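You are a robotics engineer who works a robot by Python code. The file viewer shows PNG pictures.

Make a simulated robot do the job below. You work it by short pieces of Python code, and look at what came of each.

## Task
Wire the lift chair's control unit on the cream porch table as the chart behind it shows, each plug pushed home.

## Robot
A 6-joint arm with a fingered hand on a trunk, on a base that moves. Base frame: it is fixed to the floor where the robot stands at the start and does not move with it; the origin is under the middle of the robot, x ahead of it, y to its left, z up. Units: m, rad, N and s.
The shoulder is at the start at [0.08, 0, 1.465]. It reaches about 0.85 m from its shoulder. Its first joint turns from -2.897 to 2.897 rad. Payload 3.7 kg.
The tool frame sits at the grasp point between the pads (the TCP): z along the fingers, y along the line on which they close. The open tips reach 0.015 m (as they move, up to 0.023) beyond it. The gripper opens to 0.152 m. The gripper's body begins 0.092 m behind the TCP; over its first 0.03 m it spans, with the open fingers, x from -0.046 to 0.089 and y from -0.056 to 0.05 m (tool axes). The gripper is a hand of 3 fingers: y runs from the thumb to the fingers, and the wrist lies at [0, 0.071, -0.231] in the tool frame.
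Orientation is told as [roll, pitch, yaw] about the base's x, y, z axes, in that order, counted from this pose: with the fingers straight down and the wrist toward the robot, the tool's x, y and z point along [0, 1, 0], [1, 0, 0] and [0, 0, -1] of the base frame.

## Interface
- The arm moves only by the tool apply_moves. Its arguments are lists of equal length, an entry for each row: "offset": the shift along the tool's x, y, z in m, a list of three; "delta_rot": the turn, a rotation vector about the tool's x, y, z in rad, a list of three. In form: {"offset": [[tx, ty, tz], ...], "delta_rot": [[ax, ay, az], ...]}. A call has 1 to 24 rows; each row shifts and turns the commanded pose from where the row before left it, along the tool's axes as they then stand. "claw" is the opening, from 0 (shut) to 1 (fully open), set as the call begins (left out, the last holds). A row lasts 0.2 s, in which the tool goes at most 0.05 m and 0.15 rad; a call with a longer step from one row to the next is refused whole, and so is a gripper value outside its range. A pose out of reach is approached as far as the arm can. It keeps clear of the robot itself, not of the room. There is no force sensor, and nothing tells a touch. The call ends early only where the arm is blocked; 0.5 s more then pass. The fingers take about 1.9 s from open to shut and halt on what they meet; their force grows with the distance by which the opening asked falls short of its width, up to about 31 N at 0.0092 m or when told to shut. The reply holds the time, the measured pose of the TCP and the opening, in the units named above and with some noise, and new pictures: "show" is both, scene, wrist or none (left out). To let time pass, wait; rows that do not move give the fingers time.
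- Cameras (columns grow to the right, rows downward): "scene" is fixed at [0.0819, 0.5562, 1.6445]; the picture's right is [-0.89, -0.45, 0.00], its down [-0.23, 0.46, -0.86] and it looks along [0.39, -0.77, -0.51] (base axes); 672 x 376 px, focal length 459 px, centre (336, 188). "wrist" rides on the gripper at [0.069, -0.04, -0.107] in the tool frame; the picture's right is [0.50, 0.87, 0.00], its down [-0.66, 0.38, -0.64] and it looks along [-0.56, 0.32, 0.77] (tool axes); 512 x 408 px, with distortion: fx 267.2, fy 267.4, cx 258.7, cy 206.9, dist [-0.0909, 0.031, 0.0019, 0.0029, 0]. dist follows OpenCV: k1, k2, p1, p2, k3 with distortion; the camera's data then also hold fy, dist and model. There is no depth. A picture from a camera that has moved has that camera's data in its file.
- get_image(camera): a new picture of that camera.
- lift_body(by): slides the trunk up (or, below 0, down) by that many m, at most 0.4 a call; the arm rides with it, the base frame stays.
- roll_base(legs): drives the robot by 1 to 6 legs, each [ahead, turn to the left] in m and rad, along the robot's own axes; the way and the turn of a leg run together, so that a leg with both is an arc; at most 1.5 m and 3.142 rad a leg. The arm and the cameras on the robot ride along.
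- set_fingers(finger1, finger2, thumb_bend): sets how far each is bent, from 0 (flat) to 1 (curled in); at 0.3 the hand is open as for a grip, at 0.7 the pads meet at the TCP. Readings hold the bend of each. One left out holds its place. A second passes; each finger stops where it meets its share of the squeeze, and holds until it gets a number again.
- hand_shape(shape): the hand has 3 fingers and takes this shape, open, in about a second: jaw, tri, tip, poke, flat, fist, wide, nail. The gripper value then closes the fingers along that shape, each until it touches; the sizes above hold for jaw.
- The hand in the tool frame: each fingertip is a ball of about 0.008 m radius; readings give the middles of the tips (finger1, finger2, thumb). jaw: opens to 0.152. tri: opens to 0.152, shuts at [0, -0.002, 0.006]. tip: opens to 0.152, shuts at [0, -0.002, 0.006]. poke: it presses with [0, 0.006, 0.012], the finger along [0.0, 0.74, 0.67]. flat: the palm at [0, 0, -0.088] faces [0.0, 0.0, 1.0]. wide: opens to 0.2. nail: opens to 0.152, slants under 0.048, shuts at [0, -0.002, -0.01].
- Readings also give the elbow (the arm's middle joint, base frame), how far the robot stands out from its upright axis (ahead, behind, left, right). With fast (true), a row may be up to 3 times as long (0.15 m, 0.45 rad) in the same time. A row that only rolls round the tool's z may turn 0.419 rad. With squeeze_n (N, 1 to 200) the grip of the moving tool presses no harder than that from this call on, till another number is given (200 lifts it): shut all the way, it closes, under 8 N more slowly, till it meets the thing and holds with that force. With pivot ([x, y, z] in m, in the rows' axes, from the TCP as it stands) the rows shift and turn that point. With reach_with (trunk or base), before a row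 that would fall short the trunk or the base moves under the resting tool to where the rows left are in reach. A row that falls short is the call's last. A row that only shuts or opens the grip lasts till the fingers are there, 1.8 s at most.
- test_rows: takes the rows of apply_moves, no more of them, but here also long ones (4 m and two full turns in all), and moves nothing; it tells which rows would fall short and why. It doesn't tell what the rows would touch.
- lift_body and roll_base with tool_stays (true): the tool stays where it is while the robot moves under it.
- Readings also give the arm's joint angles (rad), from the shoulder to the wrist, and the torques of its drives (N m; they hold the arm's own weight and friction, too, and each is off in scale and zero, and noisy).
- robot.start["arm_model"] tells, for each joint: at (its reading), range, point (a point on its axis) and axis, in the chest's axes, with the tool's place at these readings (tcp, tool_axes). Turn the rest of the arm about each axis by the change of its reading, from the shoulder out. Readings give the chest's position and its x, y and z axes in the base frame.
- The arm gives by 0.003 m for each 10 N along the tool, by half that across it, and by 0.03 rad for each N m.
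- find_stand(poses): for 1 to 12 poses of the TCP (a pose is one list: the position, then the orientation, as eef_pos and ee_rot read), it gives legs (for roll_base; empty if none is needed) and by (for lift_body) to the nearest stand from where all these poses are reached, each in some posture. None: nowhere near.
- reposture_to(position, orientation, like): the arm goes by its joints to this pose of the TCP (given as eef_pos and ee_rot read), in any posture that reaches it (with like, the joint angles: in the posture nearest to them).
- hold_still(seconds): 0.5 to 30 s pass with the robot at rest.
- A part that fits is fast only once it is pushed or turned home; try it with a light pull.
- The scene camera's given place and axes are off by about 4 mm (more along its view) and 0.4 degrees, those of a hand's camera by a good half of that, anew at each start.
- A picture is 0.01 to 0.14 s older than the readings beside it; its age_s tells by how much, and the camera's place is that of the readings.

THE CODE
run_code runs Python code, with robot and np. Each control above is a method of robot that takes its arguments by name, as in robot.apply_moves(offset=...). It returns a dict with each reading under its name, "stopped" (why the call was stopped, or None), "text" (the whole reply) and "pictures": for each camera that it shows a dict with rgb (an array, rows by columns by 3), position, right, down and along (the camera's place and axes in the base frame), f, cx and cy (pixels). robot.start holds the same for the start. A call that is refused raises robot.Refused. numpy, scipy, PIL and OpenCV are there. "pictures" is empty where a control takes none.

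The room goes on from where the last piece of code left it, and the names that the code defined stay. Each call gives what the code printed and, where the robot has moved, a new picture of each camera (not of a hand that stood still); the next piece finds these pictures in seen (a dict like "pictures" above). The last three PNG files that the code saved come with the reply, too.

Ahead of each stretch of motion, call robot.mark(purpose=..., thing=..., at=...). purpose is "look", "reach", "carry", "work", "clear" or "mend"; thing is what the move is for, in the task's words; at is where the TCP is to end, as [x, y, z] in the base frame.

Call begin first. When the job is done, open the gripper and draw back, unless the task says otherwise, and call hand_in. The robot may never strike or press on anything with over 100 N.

Request:
begin()

```text
The code runs in /workdir/runs/start0.
t: 0.0
eef_pos: [-0.0548, -0.4629, 1.0974]
ee_rot: [0.001, 0.0, 0.0]
opening: 0.1518
shape: jaw
bend: [0.3, 0.3, 0.3]
fingertips: [[0.0733, 0.0416, 0.0061], [-0.0734, 0.0415, 0.0061], [-0.0001, -0.0842, 0.0059]]
joint angles: [1.707, 0.637, 0.0, 1.524, -0.749, -1.932, -2.065]
joint torques: [-0.48, 14.35, -1.91, 5.97, -0.74, 0.2, 0.01]
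elbow: [0.0481, -0.2302, 1.2116]
trunk travel left (down, up): [-0.825, 0.015]
robot x, y, heading: [-0.0001, 0.0006, -0.002]
stands out: [0.268, 0.268, 0.304, 0.549]
chest position: [0.0006, 0.0004, 1.4653]
chest axes: [[1.0, 0.0, 0.0], [0.0, 1.0, 0.0002], [0.0, -0.0002, 1.0]]
at 0 s; pictures: scene, wrist
```

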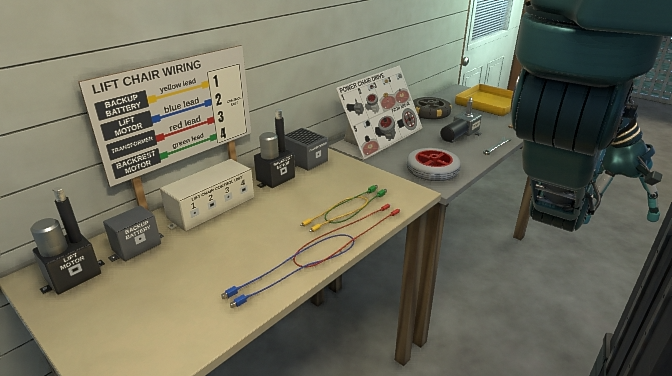

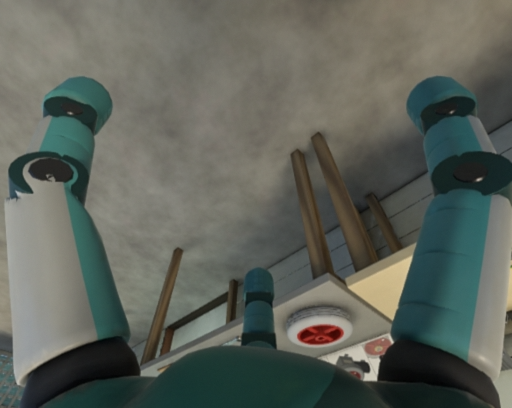

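```python
import numpy as np, cv2, json
from PIL import Image
s=robot.start
for k,v in s.items():
    if k!='pictures' and k!='text': print(k, v)
for c,p in s['pictures'].items():
    print(c,{k:v for k,v in p.items() if k!='rgb'})
im=s['pictures']['scene']['rgb']
Image.fromarray(im[30:330,0:420]).resize((1680,1200),Image.BICUBIC).save('a.png')
```

```text
stopped None
t 0.0
eef_pos [-0.0548, -0.4629, 1.0974]
ee_rot [0.001, 0.0, 0.0]
opening 0.1518
shape jaw
bend [0.3, 0.3, 0.3]
fingertips [[0.0733, 0.0416, 0.0061], [-0.0734, 0.0415, 0.0061], [-0.0001, -0.0842, 0.0059]]
joint angles [1.707, 0.637, 0.0, 1.524, -0.749, -1.932, -2.065]
joint torques [-0.48, 14.35, -1.91, 5.97, -0.74, 0.2, 0.01]
elbow [0.0481, -0.2302, 1.2116]
trunk travel left (down, up) [-0.825, 0.015]
robot x, y, heading [-0.0001, 0.0006, -0.002]
stands out [0.268, 0.268, 0.304, 0.549]
chest position [0.0006, 0.0004, 1.4653]
chest axes [[1.0, 0.0, 0.0], [0.0, 1.0, 0.0002], [0.0, -0.0002, 1.0]]
arm_model {'at': [1.70763, 0.63687, 0.0, 1.52315, -0.74822, -1.93138, -2.06507], 'range': [[-2.86234, 2.86234], [-1.15192, 2.16421], [0.0, 0.0], [0.03491, 2.56563], [-2.86234, 2.86234], [-2.00713, 0.95993], [-3.00197, 3.00197]], 'point': [[0.0801, 0.0003, 0.0983], [0.0801, 0.0002, 0.0001], [0.0718, -0.0601, -0.0823], [0.0485, -0.2288, -0.2535], [0.0364, -0.3171, -0.236], [0.0162, -0.4636, -0.1371], [-0.0288, -0.4636, -0.1907]], 'axis': [[0.0, -0.0002, -1.0], [-0.9906, 0.1364, 0.0], [0.0, 0.0, 0.0], [-0.9906, 0.1364, 0.0], [-0.1134, -0.8235, 0.5559], [-0.6745, 0.4746, 0.5655], [-0.6426, -0.0002, -0.7662]], 'slides': [False, False, False, False, False, False, False], 'tcp': [-0.0545, -0.4637, -0.3677], 'tool_axes': [[0.0001, 1.0, -0.0004], [1.0, -0.0001, 0.0003], [0.0003, -0.0004, -1.0]]}
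scene {'position': array([0.0819, 0.5562, 1.6445]), 'right': array([-0.8919, -0.4522,  0.    ]), 'down': array([-0.2314,  0.4563, -0.8592]), 'along': array([ 0.3885, -0.7663, -0.5117]), 'f': 459.3, 'cx': 336.0, 'cy': 188.0, 'age_s': 0.094}
wrist {'position': array([-0.0964, -0.3945,  1.2023]), 'right': array([0.8667, 0.4989, 0.0013]), 'down': array([ 0.3808, -0.6631,  0.6445]), 'along': array([ 0.3224, -0.5581, -0.7646]), 'f': 267.2, 'cx': 258.7, 'cy': 206.9, 'fy': 267.4, 'dist': array([-0.0909,  0.031 ,  0.0019,  0.0029,  0.    ]), 'model': 'radial', 'age_s': 0.121}
at 0 s; pictures: a.png
```

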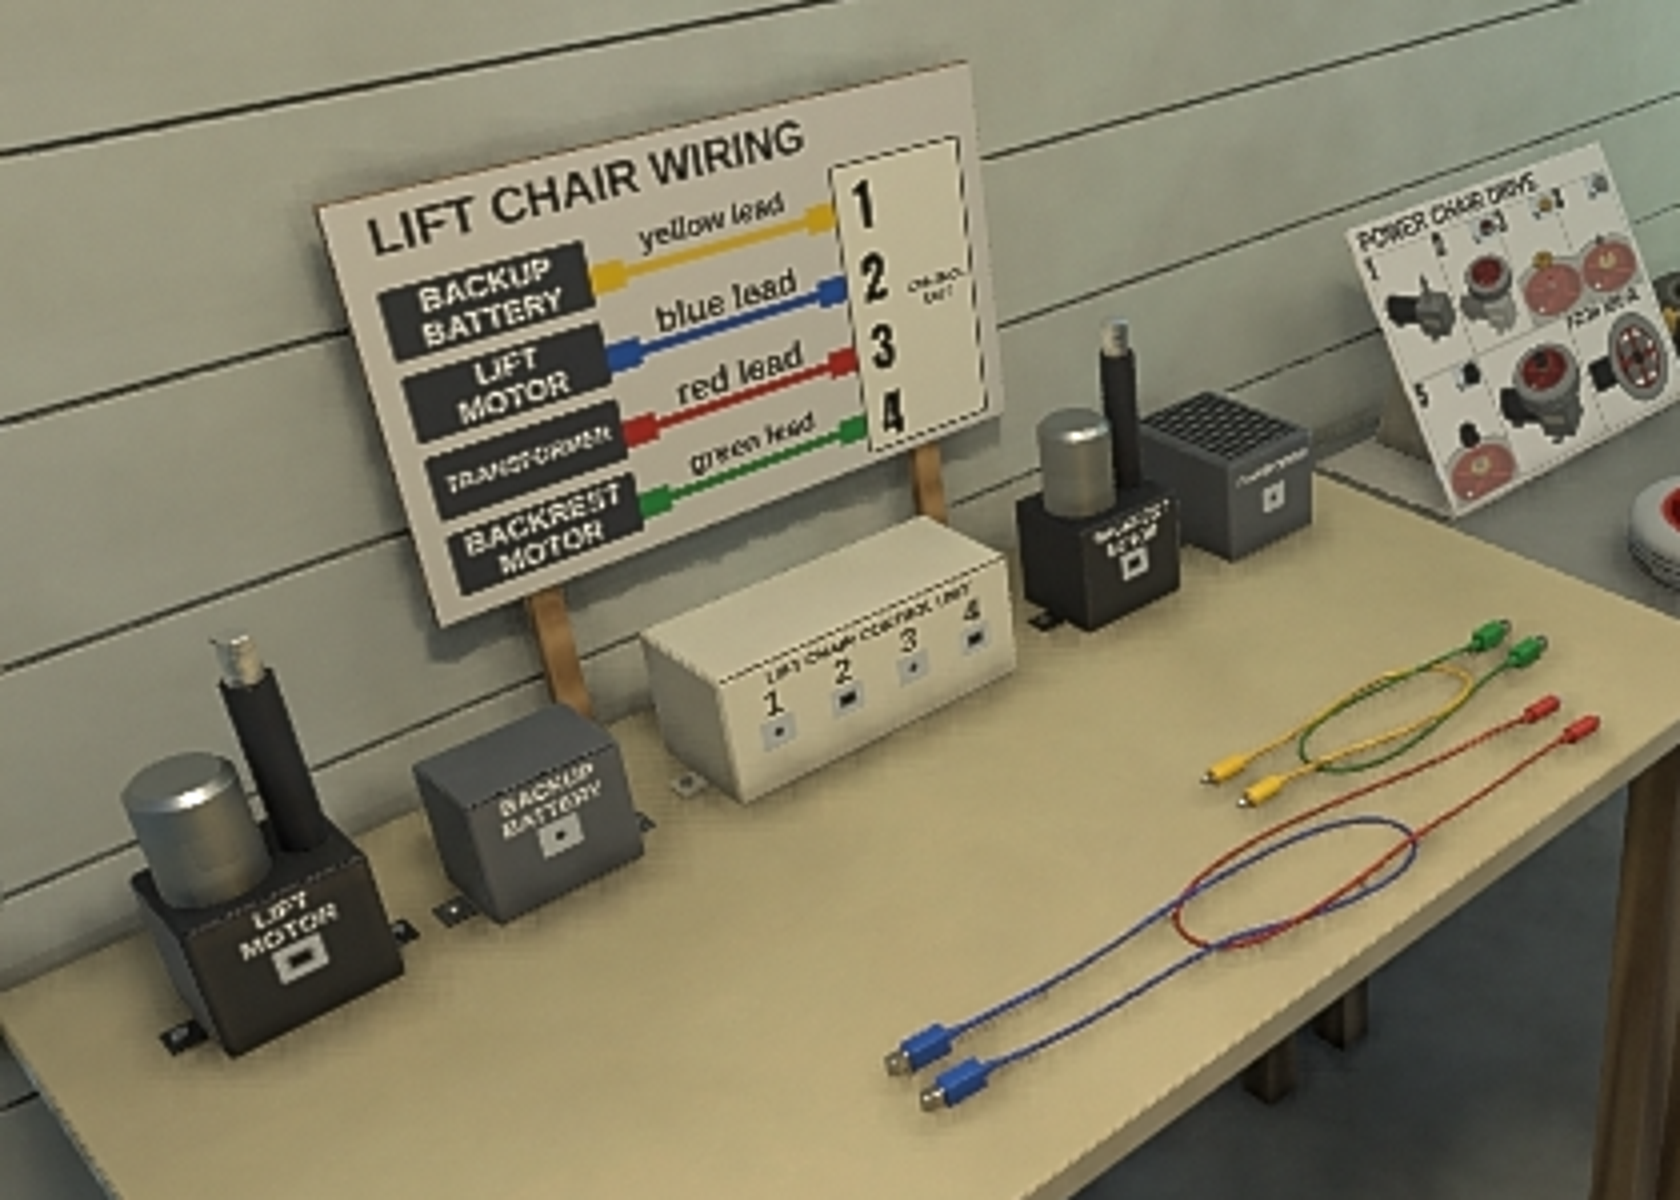

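```python
def grab(cam,n=6):
    ims=[];
    for i in range(n):
        r=robot.get_image(camera=cam)
        p=r['pictures'][cam] if 'pictures' in r else r
        ims.append(p['rgb'].astype(np.float32))
    p=dict(p); p['rgb']=np.clip(np.mean(ims,0),0,255).astype(np.uint8)
    return p
r=robot.get_image(camera='scene'); print(r.keys()); print(r['text'])
S0=grab('scene',10); W0=grab('wrist',6)
def crop(p,x0,y0,x1,y1,k,name,grid=None):
    im=p['rgb'] if isinstance(p,dict) else p
    c=cv2.resize(im[y0:y1,x0:x1],None,fx=k,fy=k,interpolation=cv2.INTER_CUBIC).copy()
    if grid:
        for x in range((x0//grid+1)*grid,x1,grid):
            X=int((x-x0+0.5)*k); cv2.line(c,(X,0),(X,8),(255,0,255),1); cv2.putText(c,str(x),(X-12,20),0,0.4,(255,0,255),1)
        for y in range((y0//grid+1)*grid,y1,grid):
            Y=int((y-y0+0.5)*k); cv2.line(c,(0,Y),(8,Y),(255,0,255),1); cv2.putText(c,str(y),(10,Y+4),0,0.4,(255,0,255),1)
    Image.fromarray(c).save(name)
crop(S0,200,170,420,320,7,'a.png',10)
crop(S0,0,0,672,376,2,'b.png',50)
crop(W0,0,0,512,408,3,'c.png',20)
```

```text
dict_keys(['stopped', 'text', 'taken', 'pictures'])
taken
at 0 s; pictures: a.png, b.png, c.png
```

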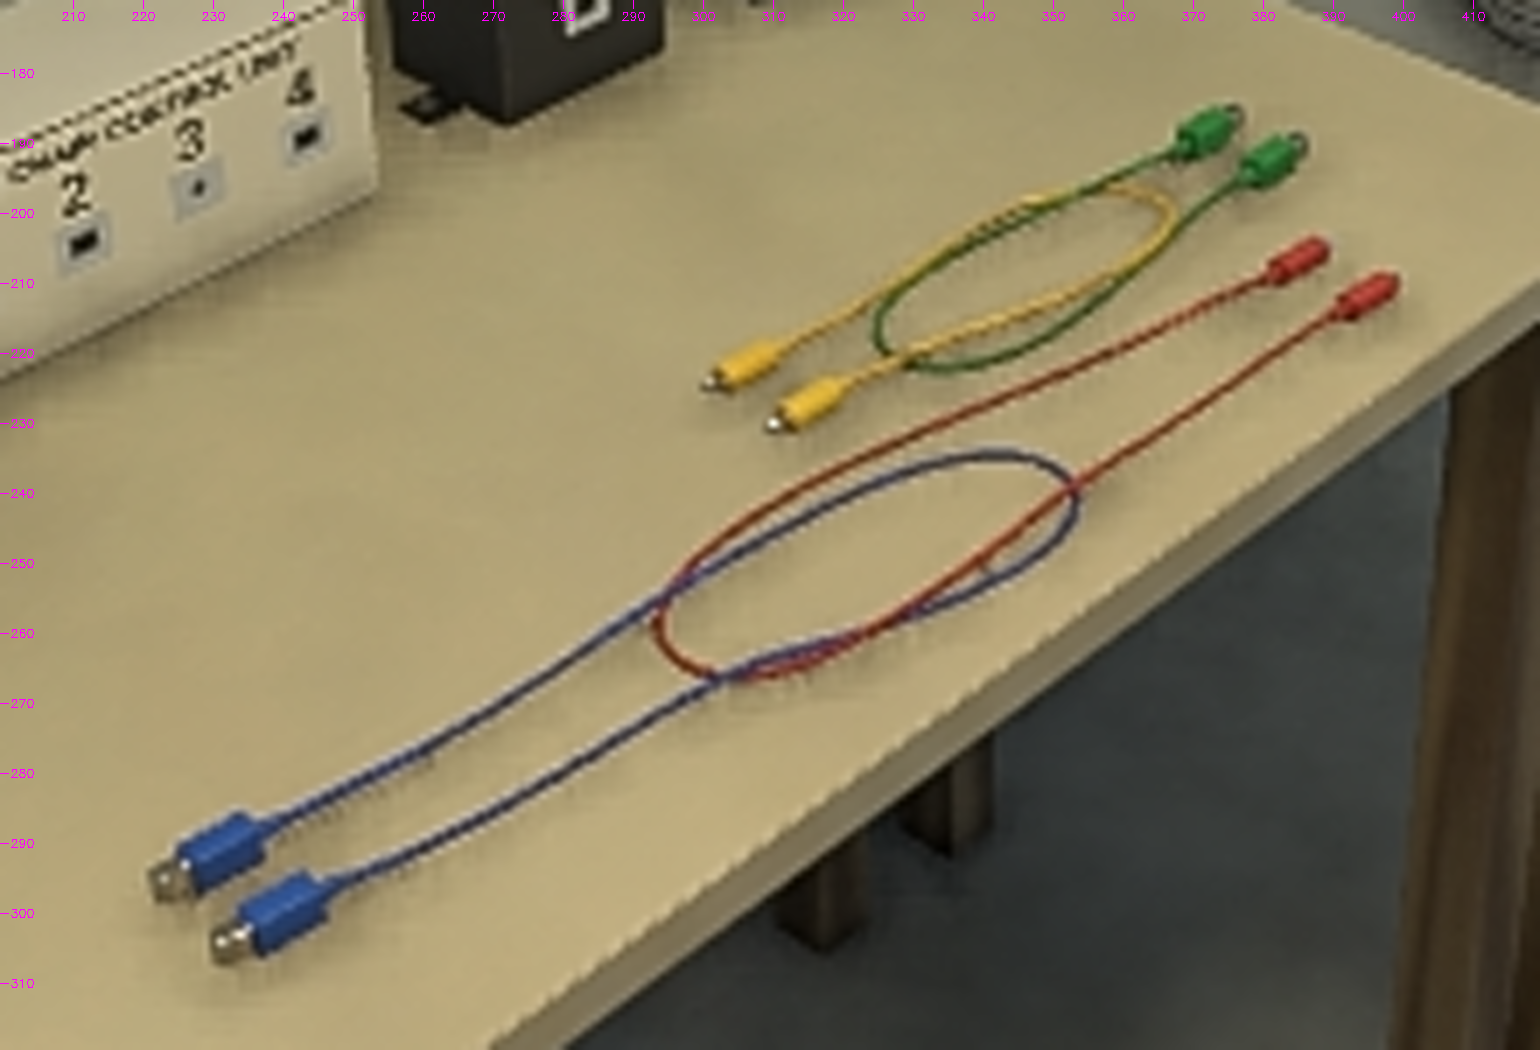

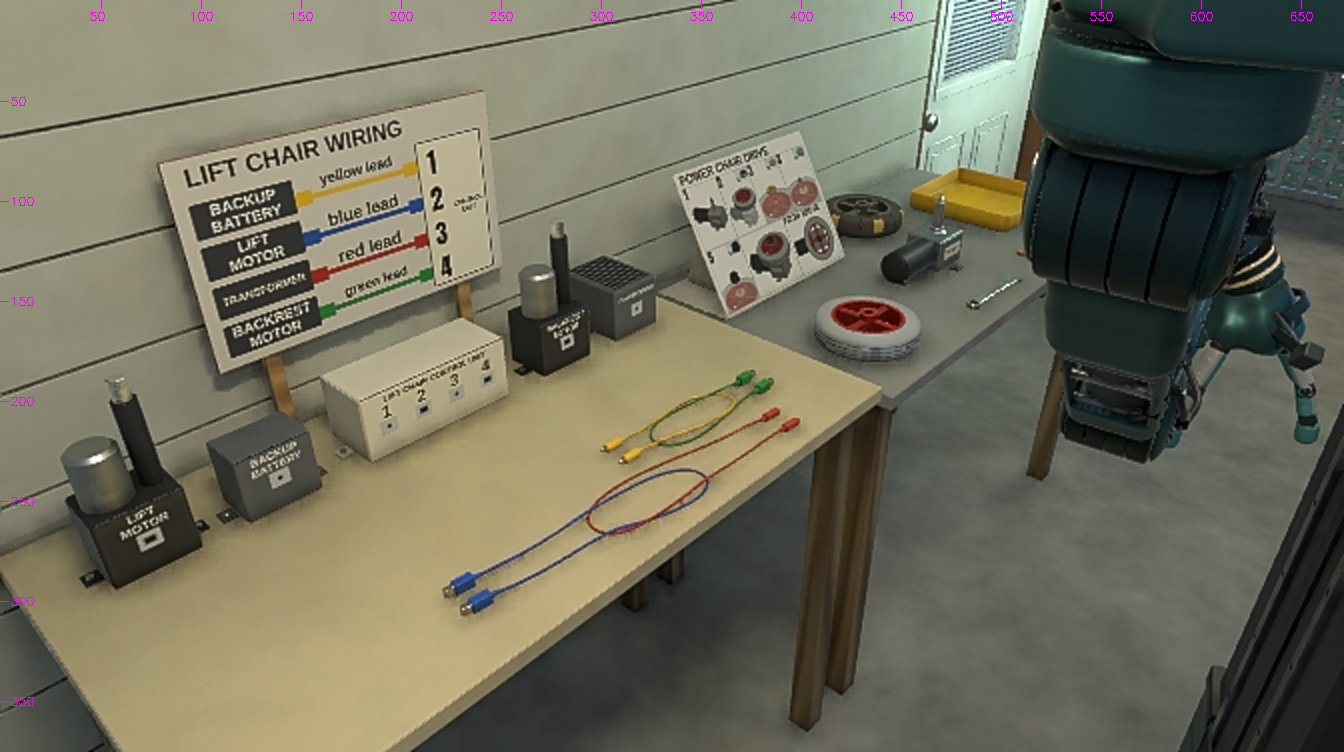

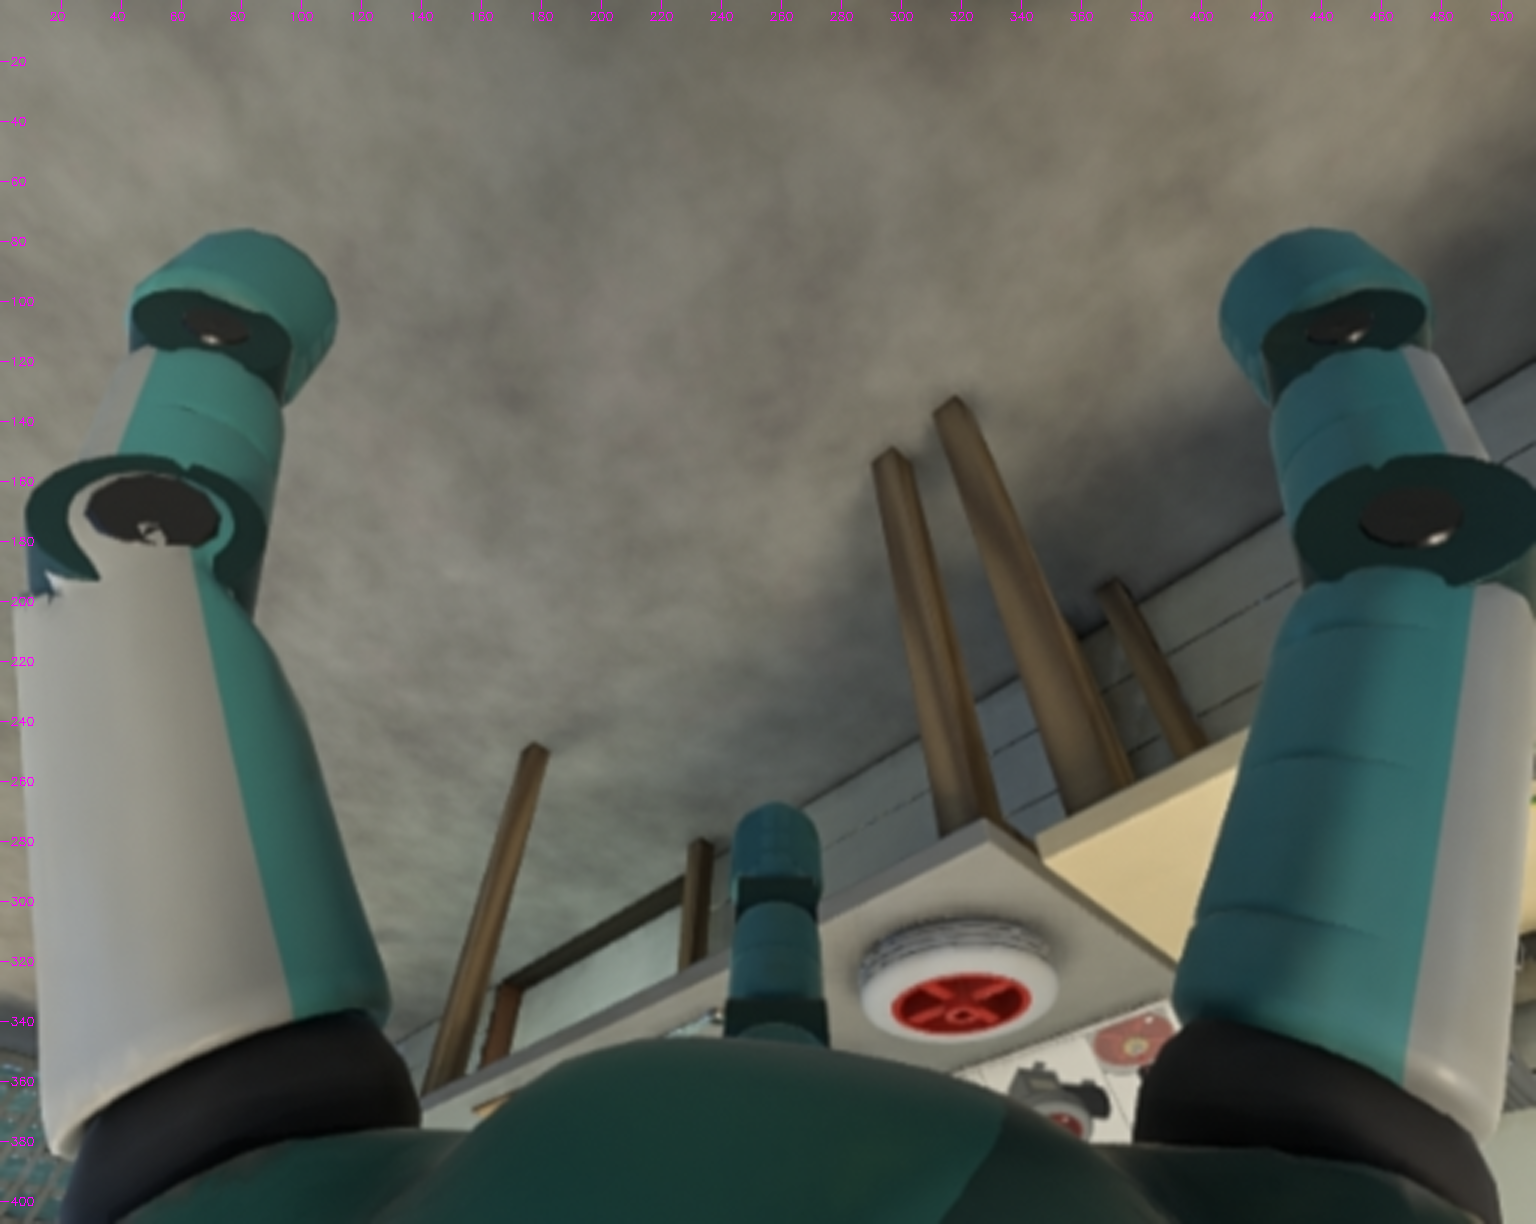

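```python
def ray(p,uv):
    uv=np.array(uv,float)
    if 'dist' in p:
        K=np.array([[p['f'],0,p['cx']],[0,p['fy'],p['cy']],[0,0,1]])
        n=cv2.undistortPointsIter(uv.reshape(1,1,2),K,np.array(p['dist']),None,None,(3,50,1e-9)).ravel()
    else: n=np.array([(uv[0]-p['cx'])/p['f'],(uv[1]-p['cy'])/p['f']])
    d=n[0]*np.array(p['right'])+n[1]*np.array(p['down'])+np.array(p['along'])
    return np.array(p['position']),d/np.linalg.norm(d)
def proj(p,X):
    X=np.atleast_2d(np.array(X,float))-p['position']
    c=np.stack([X@p['right'],X@p['down'],X@p['along']],1)
    if 'dist' in p:
        K=np.array([[p['f'],0,p['cx']],[0,p['fy'],p['cy']],[0,0,1]])
        return cv2.projectPoints(c,np.zeros(3),np.zeros(3),K,np.array(p['dist']))[0].reshape(-1,2)
    return c[:,:2]/c[:,2:]*p['f']+[p['cx'],p['cy']]
def onz(p,uv,z):
    o,d=ray(p,uv); return o+d*(z-o[2])/d[2]
def onpl(p,uv,P,n):
    o,d=ray(p,uv); return o+d*((np.array(P)-o)@n)/(d@n)
def tri(obs):
    A=np.zeros((3,3));b=np.zeros(3);rs=[ray(p,uv) for p,uv in obs]
    for o,d in rs:
        M=np.eye(3)-np.outer(d,d);A+=M;b+=M@o
    X=np.linalg.solve(A,b)
    return X,[np.linalg.norm(np.cross(X-o,d)) for o,d in rs]
np.set_printoptions(precision=4,suppress=True,linewidth=150)
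print(tri([(S0,(440.5,194)),(W0,(347.5,286.5))]))
print(tri([(S0,(447,203)),(W0,(330,279))]))
print(tri([(S0,(403,364)),(W0,(318,133))]))
print(onz(S0,(403,364),0))
crop(S0,400,160,480,240,12,'a.png',10)
crop(W0,300,250,400,330,12,'b.png',10)
crop(S0,20,90,350,310,5,'c.png',10)
```

```text
(array([ 0.3614, -0.7651,  0.8443]), [np.float64(0.00017154237846966016), np.float64(0.00017154237846946476)])
(array([ 0.3432, -0.7965,  0.8029]), [np.float64(0.006001665255278886), np.float64(0.006001665255278667)])
(array([ 0.4144, -0.7201,  0.0158]), [np.float64(0.004227738540675259), np.float64(0.004227738540675229)])
[ 0.4138 -0.7294  0.    ]
at 0 s; pictures: a.png, b.png, c.png
```

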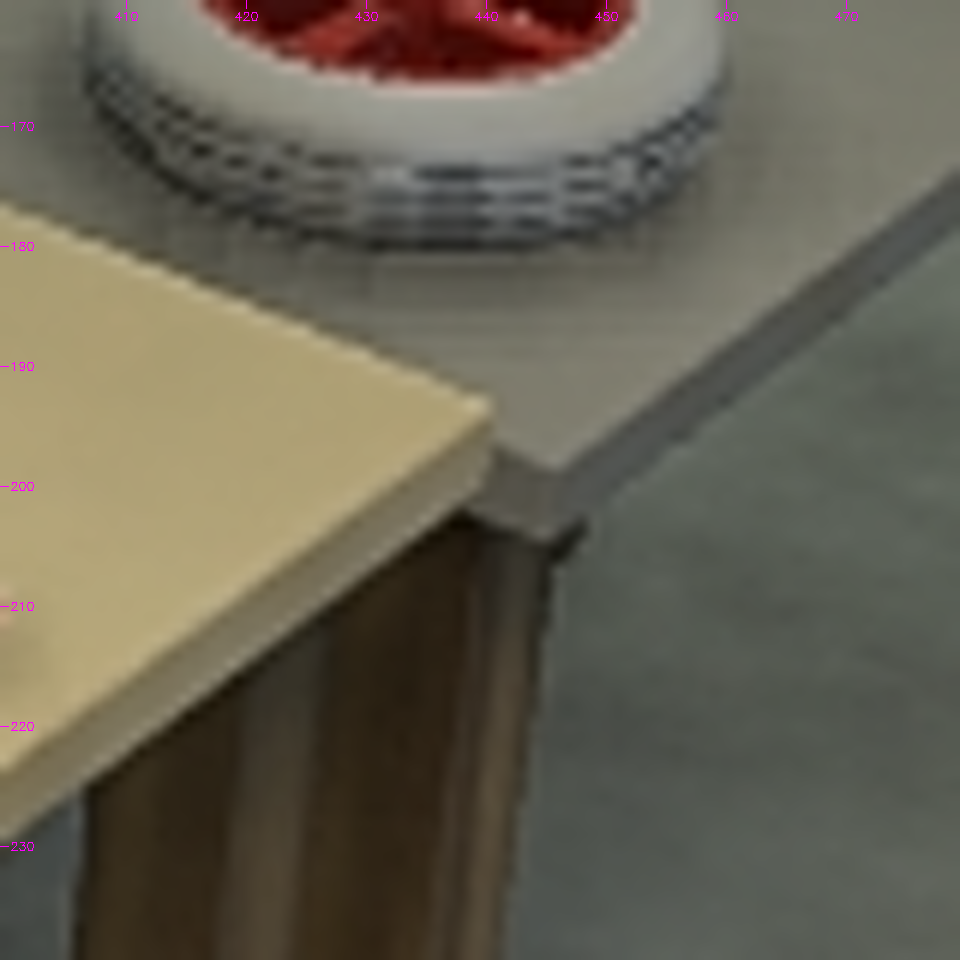

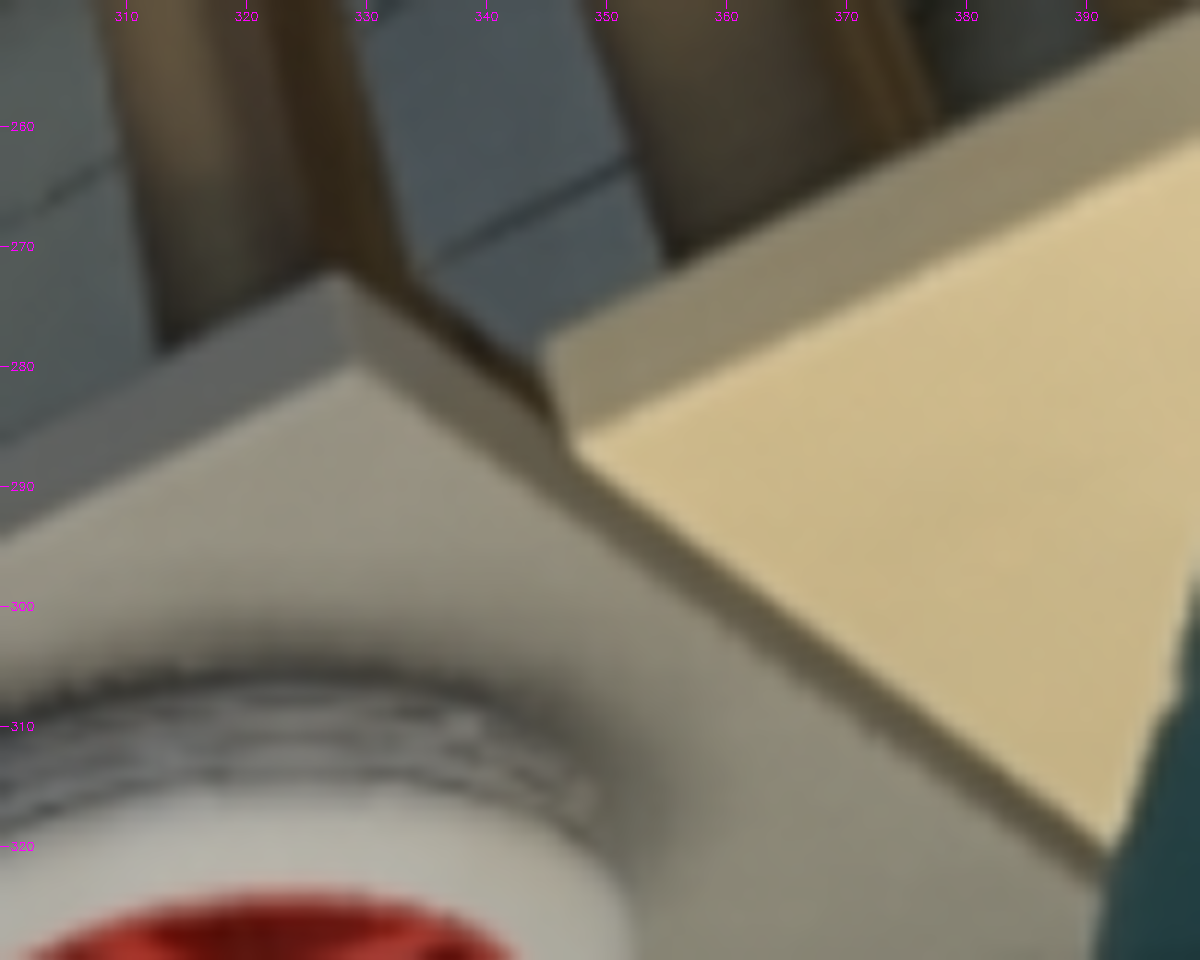

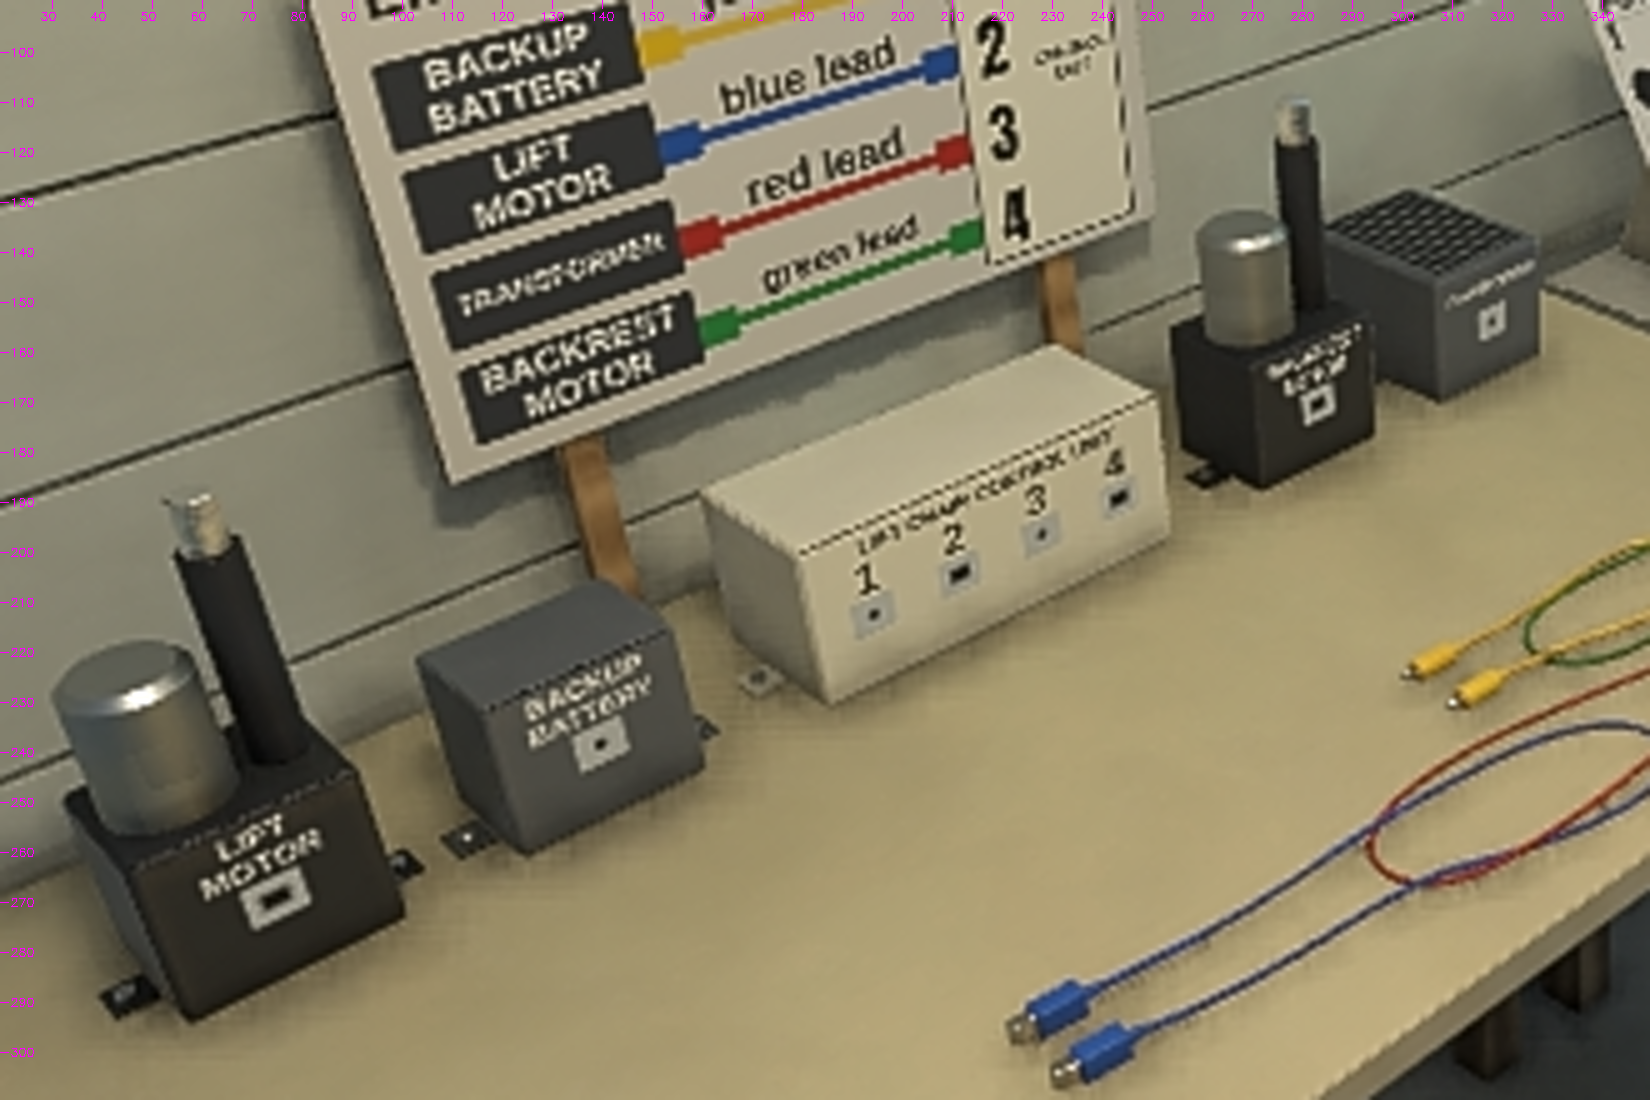

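```python
ZT=0.846
pts={'tblFR':(440.5,193),'tblF2':(193,375),'tblBL':(0,277),'tblL':(53,375),
'LMl':(58,294),'LMr':(100.5,272.5),'BBl':(125,260.5),'BBr':(160.5,243),'CUl':(186,230.5),'CUr':(253.5,196.5),'BMl':(272,187),'BMr':(294.5,176.5),'TRl':(307.5,169.5),'TRr':(327.5,159.5)}
P={k:onz(S0,v,ZT) for k,v in pts.items()}
for k,v in P.items(): print(k,v)
socks={'LM':((75,269),'LM'),'BB':((139.5,238.3),'BB'),'1':((194.3,212.5),'CU'),'2':((211.5,204.2),'CU'),'3':((227.8,196.4),'CU'),'4':((243.3,189.2),'CU'),'BM':((283,170.5),'BM'),'TR':((317.8,153.7),'TR')}
for k,(uv,b) in socks.items():
    l,r_=P[b+'l'],P[b+'r'];d=r_-l;n=np.array([d[1],-d[0],0]);n/=np.linalg.norm(n)
    print(k,onpl(S0,uv,l,n),np.degrees(np.arctan2(n[1],n[0])))
pl={'b1':[(222,296),(226,293.5),(236,288.5)],'b2':[(230.5,305),(235,302.5),(245,297)],'y1':[(300.5,224.7),(302.5,223.3),(310.5,219.5)],'y2':[(309.5,230.5),(311.5,229),(319.5,225)],
'g1':[(376.5,185.7),(374.5,187),(368,190.5)],'g2':[(385.7,190),(383.5,191),(377,194.5)],'r1':[(389,204.3),(388.5,205),(381,208.5)],'r2':[(399,209.5),(398,210),(391,214)]}
for k,v in pl.items(): print(k,[onz(S0,u,ZT+0.007)[:2] for u in v])
def topview(p,z,x0,x1,y0,y1,res,name,step=0.05):
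    xs=np.arange(x1,x0,-res);ys=np.arange(y1,y0,-res)
    Y,X=np.meshgrid(ys,xs)
    Q=np.stack([X.ravel(),Y.ravel(),np.full(X.size,z)],1)
    uv=proj(p,Q).astype(np.float32)
    im=cv2.remap(p['rgb'],uv[:,0].reshape(X.shape),uv[:,1].reshape(X.shape),cv2.INTER_CUBIC)
    for x in np.arange(np.ceil(x0/step)*step,x1,step):
        r_=int(round((x1-x)/res)); cv2.line(im,(0,r_),(12,r_),(255,0,255),1); cv2.putText(im,'%.3f'%x,(14,r_+4),0,0.4,(255,0,255),1)
        for y in np.arange(np.ceil(y0/step)*step,y1,step):
            cv2.drawMarker(im,(int(round((y1-y)/res)),r_),(255,0,255),cv2.MARKER_CROSS,5,1)
    for y in np.arange(np.ceil(y0/step)*step,y1,step):
        c=int(round((y1-y)/res)); cv2.line(im,(c,0),(c,12),(255,0,255),1); cv2.putText(im,'%.3f'%y,(c-20,24),0,0.4,(255,0,255),1)
    if name: Image.fromarray(im).save(name)
    return im
topview(S0,ZT+0.004,0.3,1.15,-0.85,0.5,0.0009,'a.png');
```

```text
tblFR [ 0.3624 -0.7682  0.846 ]
tblF2 [0.612  0.1486 0.846 ]
tblBL [1.2547 0.1476 0.846 ]
tblL [0.864  0.2764 0.846 ]
LMl [1.0659 0.1206 0.846 ]
LMr [1.0395 0.0191 0.846 ]
BBl [ 1.0215 -0.044   0.846 ]
BBr [ 0.9934 -0.1439  0.846 ]
CUl [ 0.9711 -0.2223  0.846 ]
CUr [ 0.9059 -0.4679  0.846 ]
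BMl [ 0.8858 -0.5469  0.846 ]
BMr [ 0.8555 -0.6441  0.846 ]
TRl [ 0.8404 -0.7101  0.846 ]
TRr [ 0.8124 -0.8134  0.846 ]
LM [1.0525 0.0691 0.8912] 165.42739886829574
BB [ 1.0075 -0.0937  0.8915] 164.3202293315565
1 [ 0.9617 -0.2576  0.8914] 165.11712612071378
2 [ 0.9463 -0.3158  0.8914] 165.11712612071378
3 [ 0.9308 -0.3741  0.8913] 165.11712612071378
4 [ 0.9152 -0.4326  0.8904] 165.11712612071378
BM [ 0.8703 -0.5967  0.8897] 162.67637884612054
TR [ 0.8259 -0.7635  0.8897] 164.87078070625324
b1 [array([ 0.6979, -0.0501]), array([ 0.6947, -0.0613]), array([ 0.6838, -0.0863])]
b2 [array([ 0.6609, -0.0355]), array([ 0.6565, -0.0469]), array([ 0.6463, -0.0725])]
y1 [array([ 0.6805, -0.3915]), array([ 0.6789, -0.4004]), array([ 0.6674, -0.4285])]
y2 [array([ 0.6422, -0.3783]), array([ 0.6407, -0.3874]), array([ 0.6295, -0.4157])]
g1 [array([ 0.5671, -0.7049]), array([ 0.5698, -0.6939]), array([ 0.5802, -0.6629])]
g2 [array([ 0.5287, -0.6926]), array([ 0.5329, -0.6833]), array([ 0.5436, -0.6528])]
r1 [array([ 0.4868, -0.615 ]), array([ 0.4867, -0.6104]), array([ 0.5003, -0.5809])]
r2 [array([ 0.4481, -0.6011]), array([ 0.4499, -0.597 ]), array([ 0.4613, -0.5662])]
at 0 s; pictures: a.png
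```

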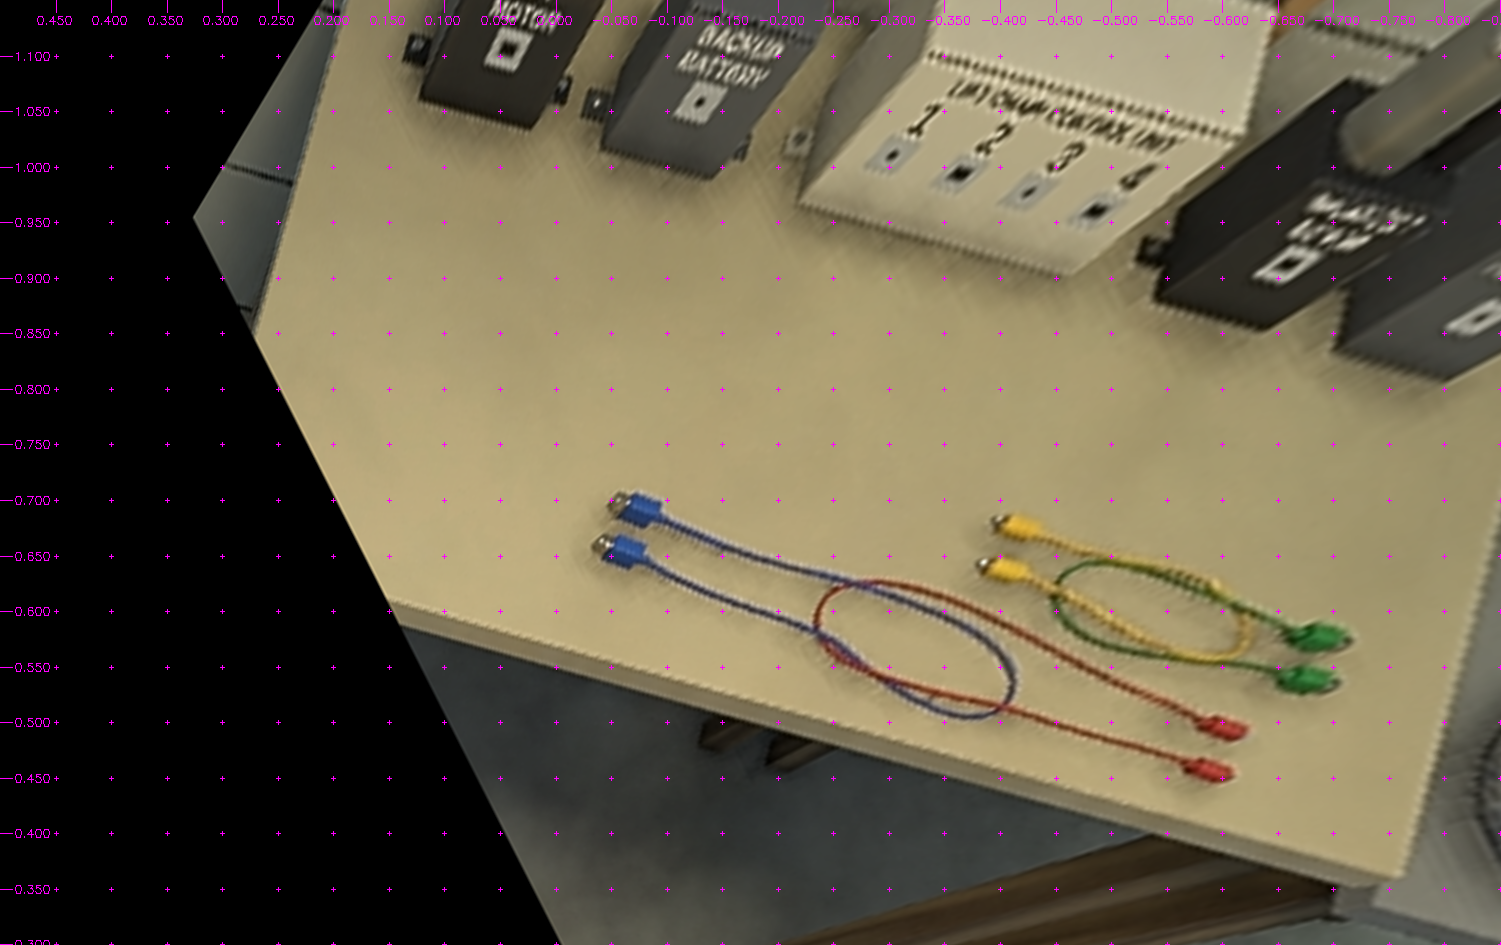

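```python
from scipy.spatial.transform import Rotation as Rot
from scipy.optimize import least_squares
AM=robot.start['arm_model']
q0=np.array(AM['at']);QR=np.array(AM['range']);PT=np.array(AM['point']);AX=np.array(AM['axis'])
R0t=np.array(AM['tool_axes']).T; p0t=np.array(AM['tcp'])
RB=np.array([[0,1,0],[1,0,0],[0,0,-1.]]).T
def rpy2R(e): return Rot.from_euler('xyz',e).as_matrix()@RB
def R2rpy(R): return Rot.from_matrix(R@RB.T).as_euler('xyz')
def fk(q,full=False):
    R=np.eye(3);t=np.zeros(3);pts=[];axs=[]
    for i in range(7):
        pts.append(R@PT[i]+t);axs.append(R@AX[i])
        if i==2: continue
        Ri=Rot.from_rotvec(AX[i]/np.linalg.norm(AX[i])*(q[i]-q0[i])).as_matrix()
        t=R@(PT[i]-Ri@PT[i])+t;R=R@Ri
    if full: return R@p0t+t,R@R0t,np.array(pts),np.array(axs)
    return R@p0t+t,R@R0t
JI=[0,1,3,4,5,6]
def ik(p,R,q,it=60,clip=True):
    q=np.array(q,float)
    for k in range(it):
        pp,RR,pts,axs=fk(q,True)
        e=np.r_[p-pp,Rot.from_matrix(R@RR.T).as_rotvec()*0.3]
        if np.linalg.norm(e)<1e-5: break
        J=np.array([np.r_[np.cross(axs[i],pp-pts[i]),axs[i]*0.3] for i in JI]).T
        dq=J.T@np.linalg.solve(J@J.T+1e-4*np.eye(6),e)
        dq*=min(1,0.4/np.abs(dq).max())
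        q[JI]+=dq
        if clip: q=np.clip(q,QR[:,0],QR[:,1])
    return q,np.linalg.norm(e)
print(fk(np.array([0,0,0,0.035,0,0,0]),True))
# hand geometry from wrist picture
Rt=rpy2R(s['ee_rot']);pt=np.array(s['eef_pos'])
def camtool(p,r):
    Rt=rpy2R(r['ee_rot']);pt=np.array(r['eef_pos'])
    c=dict(p);c['position']=Rt.T@(p['position']-pt)
    for k in('right','down','along'):c[k]=Rt.T@p[k]
    return c
CT=camtool(W0,s);print({k:CT[k] for k in('position','right','down','along')})
print(proj(CT,s['fingertips']))
e1=np.array([.866,.5,0]);n1=np.array([.5,-.866,0])
for nm,uv,off in[('pin3',(446,108),.008),('pin2',(470,172),.01),('base',(440,350),0.011),('tipend',(439,76),0)]:
    X=onpl(CT,uv,n1*off,n1);print(nm,X@e1,X[2])
TH=np.radians(-15.2);U=np.array([np.cos(TH),np.sin(TH),0]);V=np.array([-np.sin(TH),np.cos(TH),0]);Z=np.array([0,0,1.])
M=np.array([U,V,Z])
for k,v in P.items(): print(k,M@v)
UF=0.9955
for nm,uv in [('CUtl',(179,200)),('CUtr',(251,168)),('LMtl',(45,263)),('LMtr',(91,244)),('BBtl',(117,231.5)),('TRtr',(327.5,137.5)),('BMtr',(293,153))]:
    print(nm,M@onpl(S0,uv,U*UF,U))
for nm,uv,z in [('CUbl',(159.5,188),.936),('rodbase',(75,238),.936),('cylbase',(52,247),.936),('rodBM',(282,149),.936),('cylBM',(270,154),.936),('LMback',(32,249),.936)]:
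    print(nm,M@onz(S0,uv,z))
for nm,uv,u in [('rodtop',(58,190),1.04),('cyltop',(45,225),1.04),('chartBL',(110,186),1.13),('chartTL',(80,81),1.13),('chartTR',(242,46),1.13),('chartBR',(250,133),1.13)]:
    print(nm,M@onpl(S0,uv,U*u,U))
crop(S0,470,0,672,376,4,'a.png',20)
```

```text
(array([ 0.1911, -0.    , -0.8227]), array([[ 0.0002,  0.7431,  0.6692],
       [ 1.    ,  0.0001, -0.0003],
       [-0.0003,  0.6692, -0.7431]]), array([[ 0.0801,  0.0003,  0.0983],
       [ 0.0802,  0.0003,  0.0001],
       [ 0.0801,  0.0003, -0.1023],
       [ 0.1152,  0.0001, -0.3413],
       [ 0.0831,  0.0002, -0.4263],
       [ 0.0893,  0.0001, -0.6041],
       [ 0.0918,  0.0001, -0.674 ]]), array([[ 0.    , -0.0002, -1.    ],
       [-0.    , -0.9999,  0.0002],
       [ 0.    ,  0.    ,  0.    ],
       [-0.    , -0.9999,  0.0002],
       [ 0.035 , -0.0002, -0.9994],
       [-0.0001, -1.    ,  0.0002],
       [ 0.0349, -0.0003, -0.9994]]))
{'position': array([ 0.0685, -0.0416, -0.1048]), 'right': array([ 0.4989,  0.8667, -0.0008]), 'down': array([-0.6625,  0.3808, -0.6452]), 'along': array([-0.5589,  0.3224,  0.764 ])}
[[434.0678 105.9346]
 [260.3451 282.2587]
 [ 93.0903 108.7161]]
pin3 0.08134363911067173 -0.010347565446415727
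pin2 0.06892093841487708 -0.04651031940490105
base 0.042067313649339834 -0.08627532084592204
tipend 0.09843694749594942 0.029968166360606577
tblFR [ 0.5512 -0.6463  0.846 ]
tblF2 [0.5517 0.3039 0.846 ]
tblBL [1.1722 0.4714 0.846 ]
tblL [0.7613 0.4933 0.846 ]
LMl [0.997  0.3959 0.846 ]
LMr [0.9981 0.291  0.846 ]
BBl [0.9973 0.2254 0.846 ]
BBr [0.9964 0.1216 0.846 ]
CUl [0.9954 0.0401 0.846 ]
CUr [ 0.9968 -0.214   0.846 ]
BMl [ 0.9982 -0.2955  0.846 ]
BMr [ 0.9944 -0.3973  0.846 ]
TRl [ 0.9971 -0.465   0.846 ]
TRr [ 0.9973 -0.572   0.846 ]
CUtl [0.9955 0.0422 0.953 ]
CUtr [ 0.9955 -0.2152  0.9525]
LMtl [0.9955 0.3962 0.9449]
LMtr [0.9955 0.2911 0.9403]
BBtl [0.9955 0.2242 0.9423]
TRtr [ 0.9955 -0.5713  0.9379]
BMtr [ 0.9955 -0.3971  0.9385]
CUbl [1.1254 0.032  0.936 ]
rodbase [1.0573 0.306  0.936 ]
cylbase [1.0615 0.3595 0.936 ]
rodBM [ 1.051  -0.3963  0.936 ]
cylBM [ 1.0524 -0.3421  0.936 ]
LMback [1.0897 0.3956 0.936 ]
rodtop [1.04   0.3092 1.0871]
cyltop [1.04   0.36   1.0132]
chartBL [1.13   0.1652 0.9995]
chartTL [1.13   0.1637 1.2958]
chartTR [ 1.13   -0.3287  1.2913]
chartBR [ 1.13   -0.3247  0.9972]
at 0 s; pictures: a.png
```

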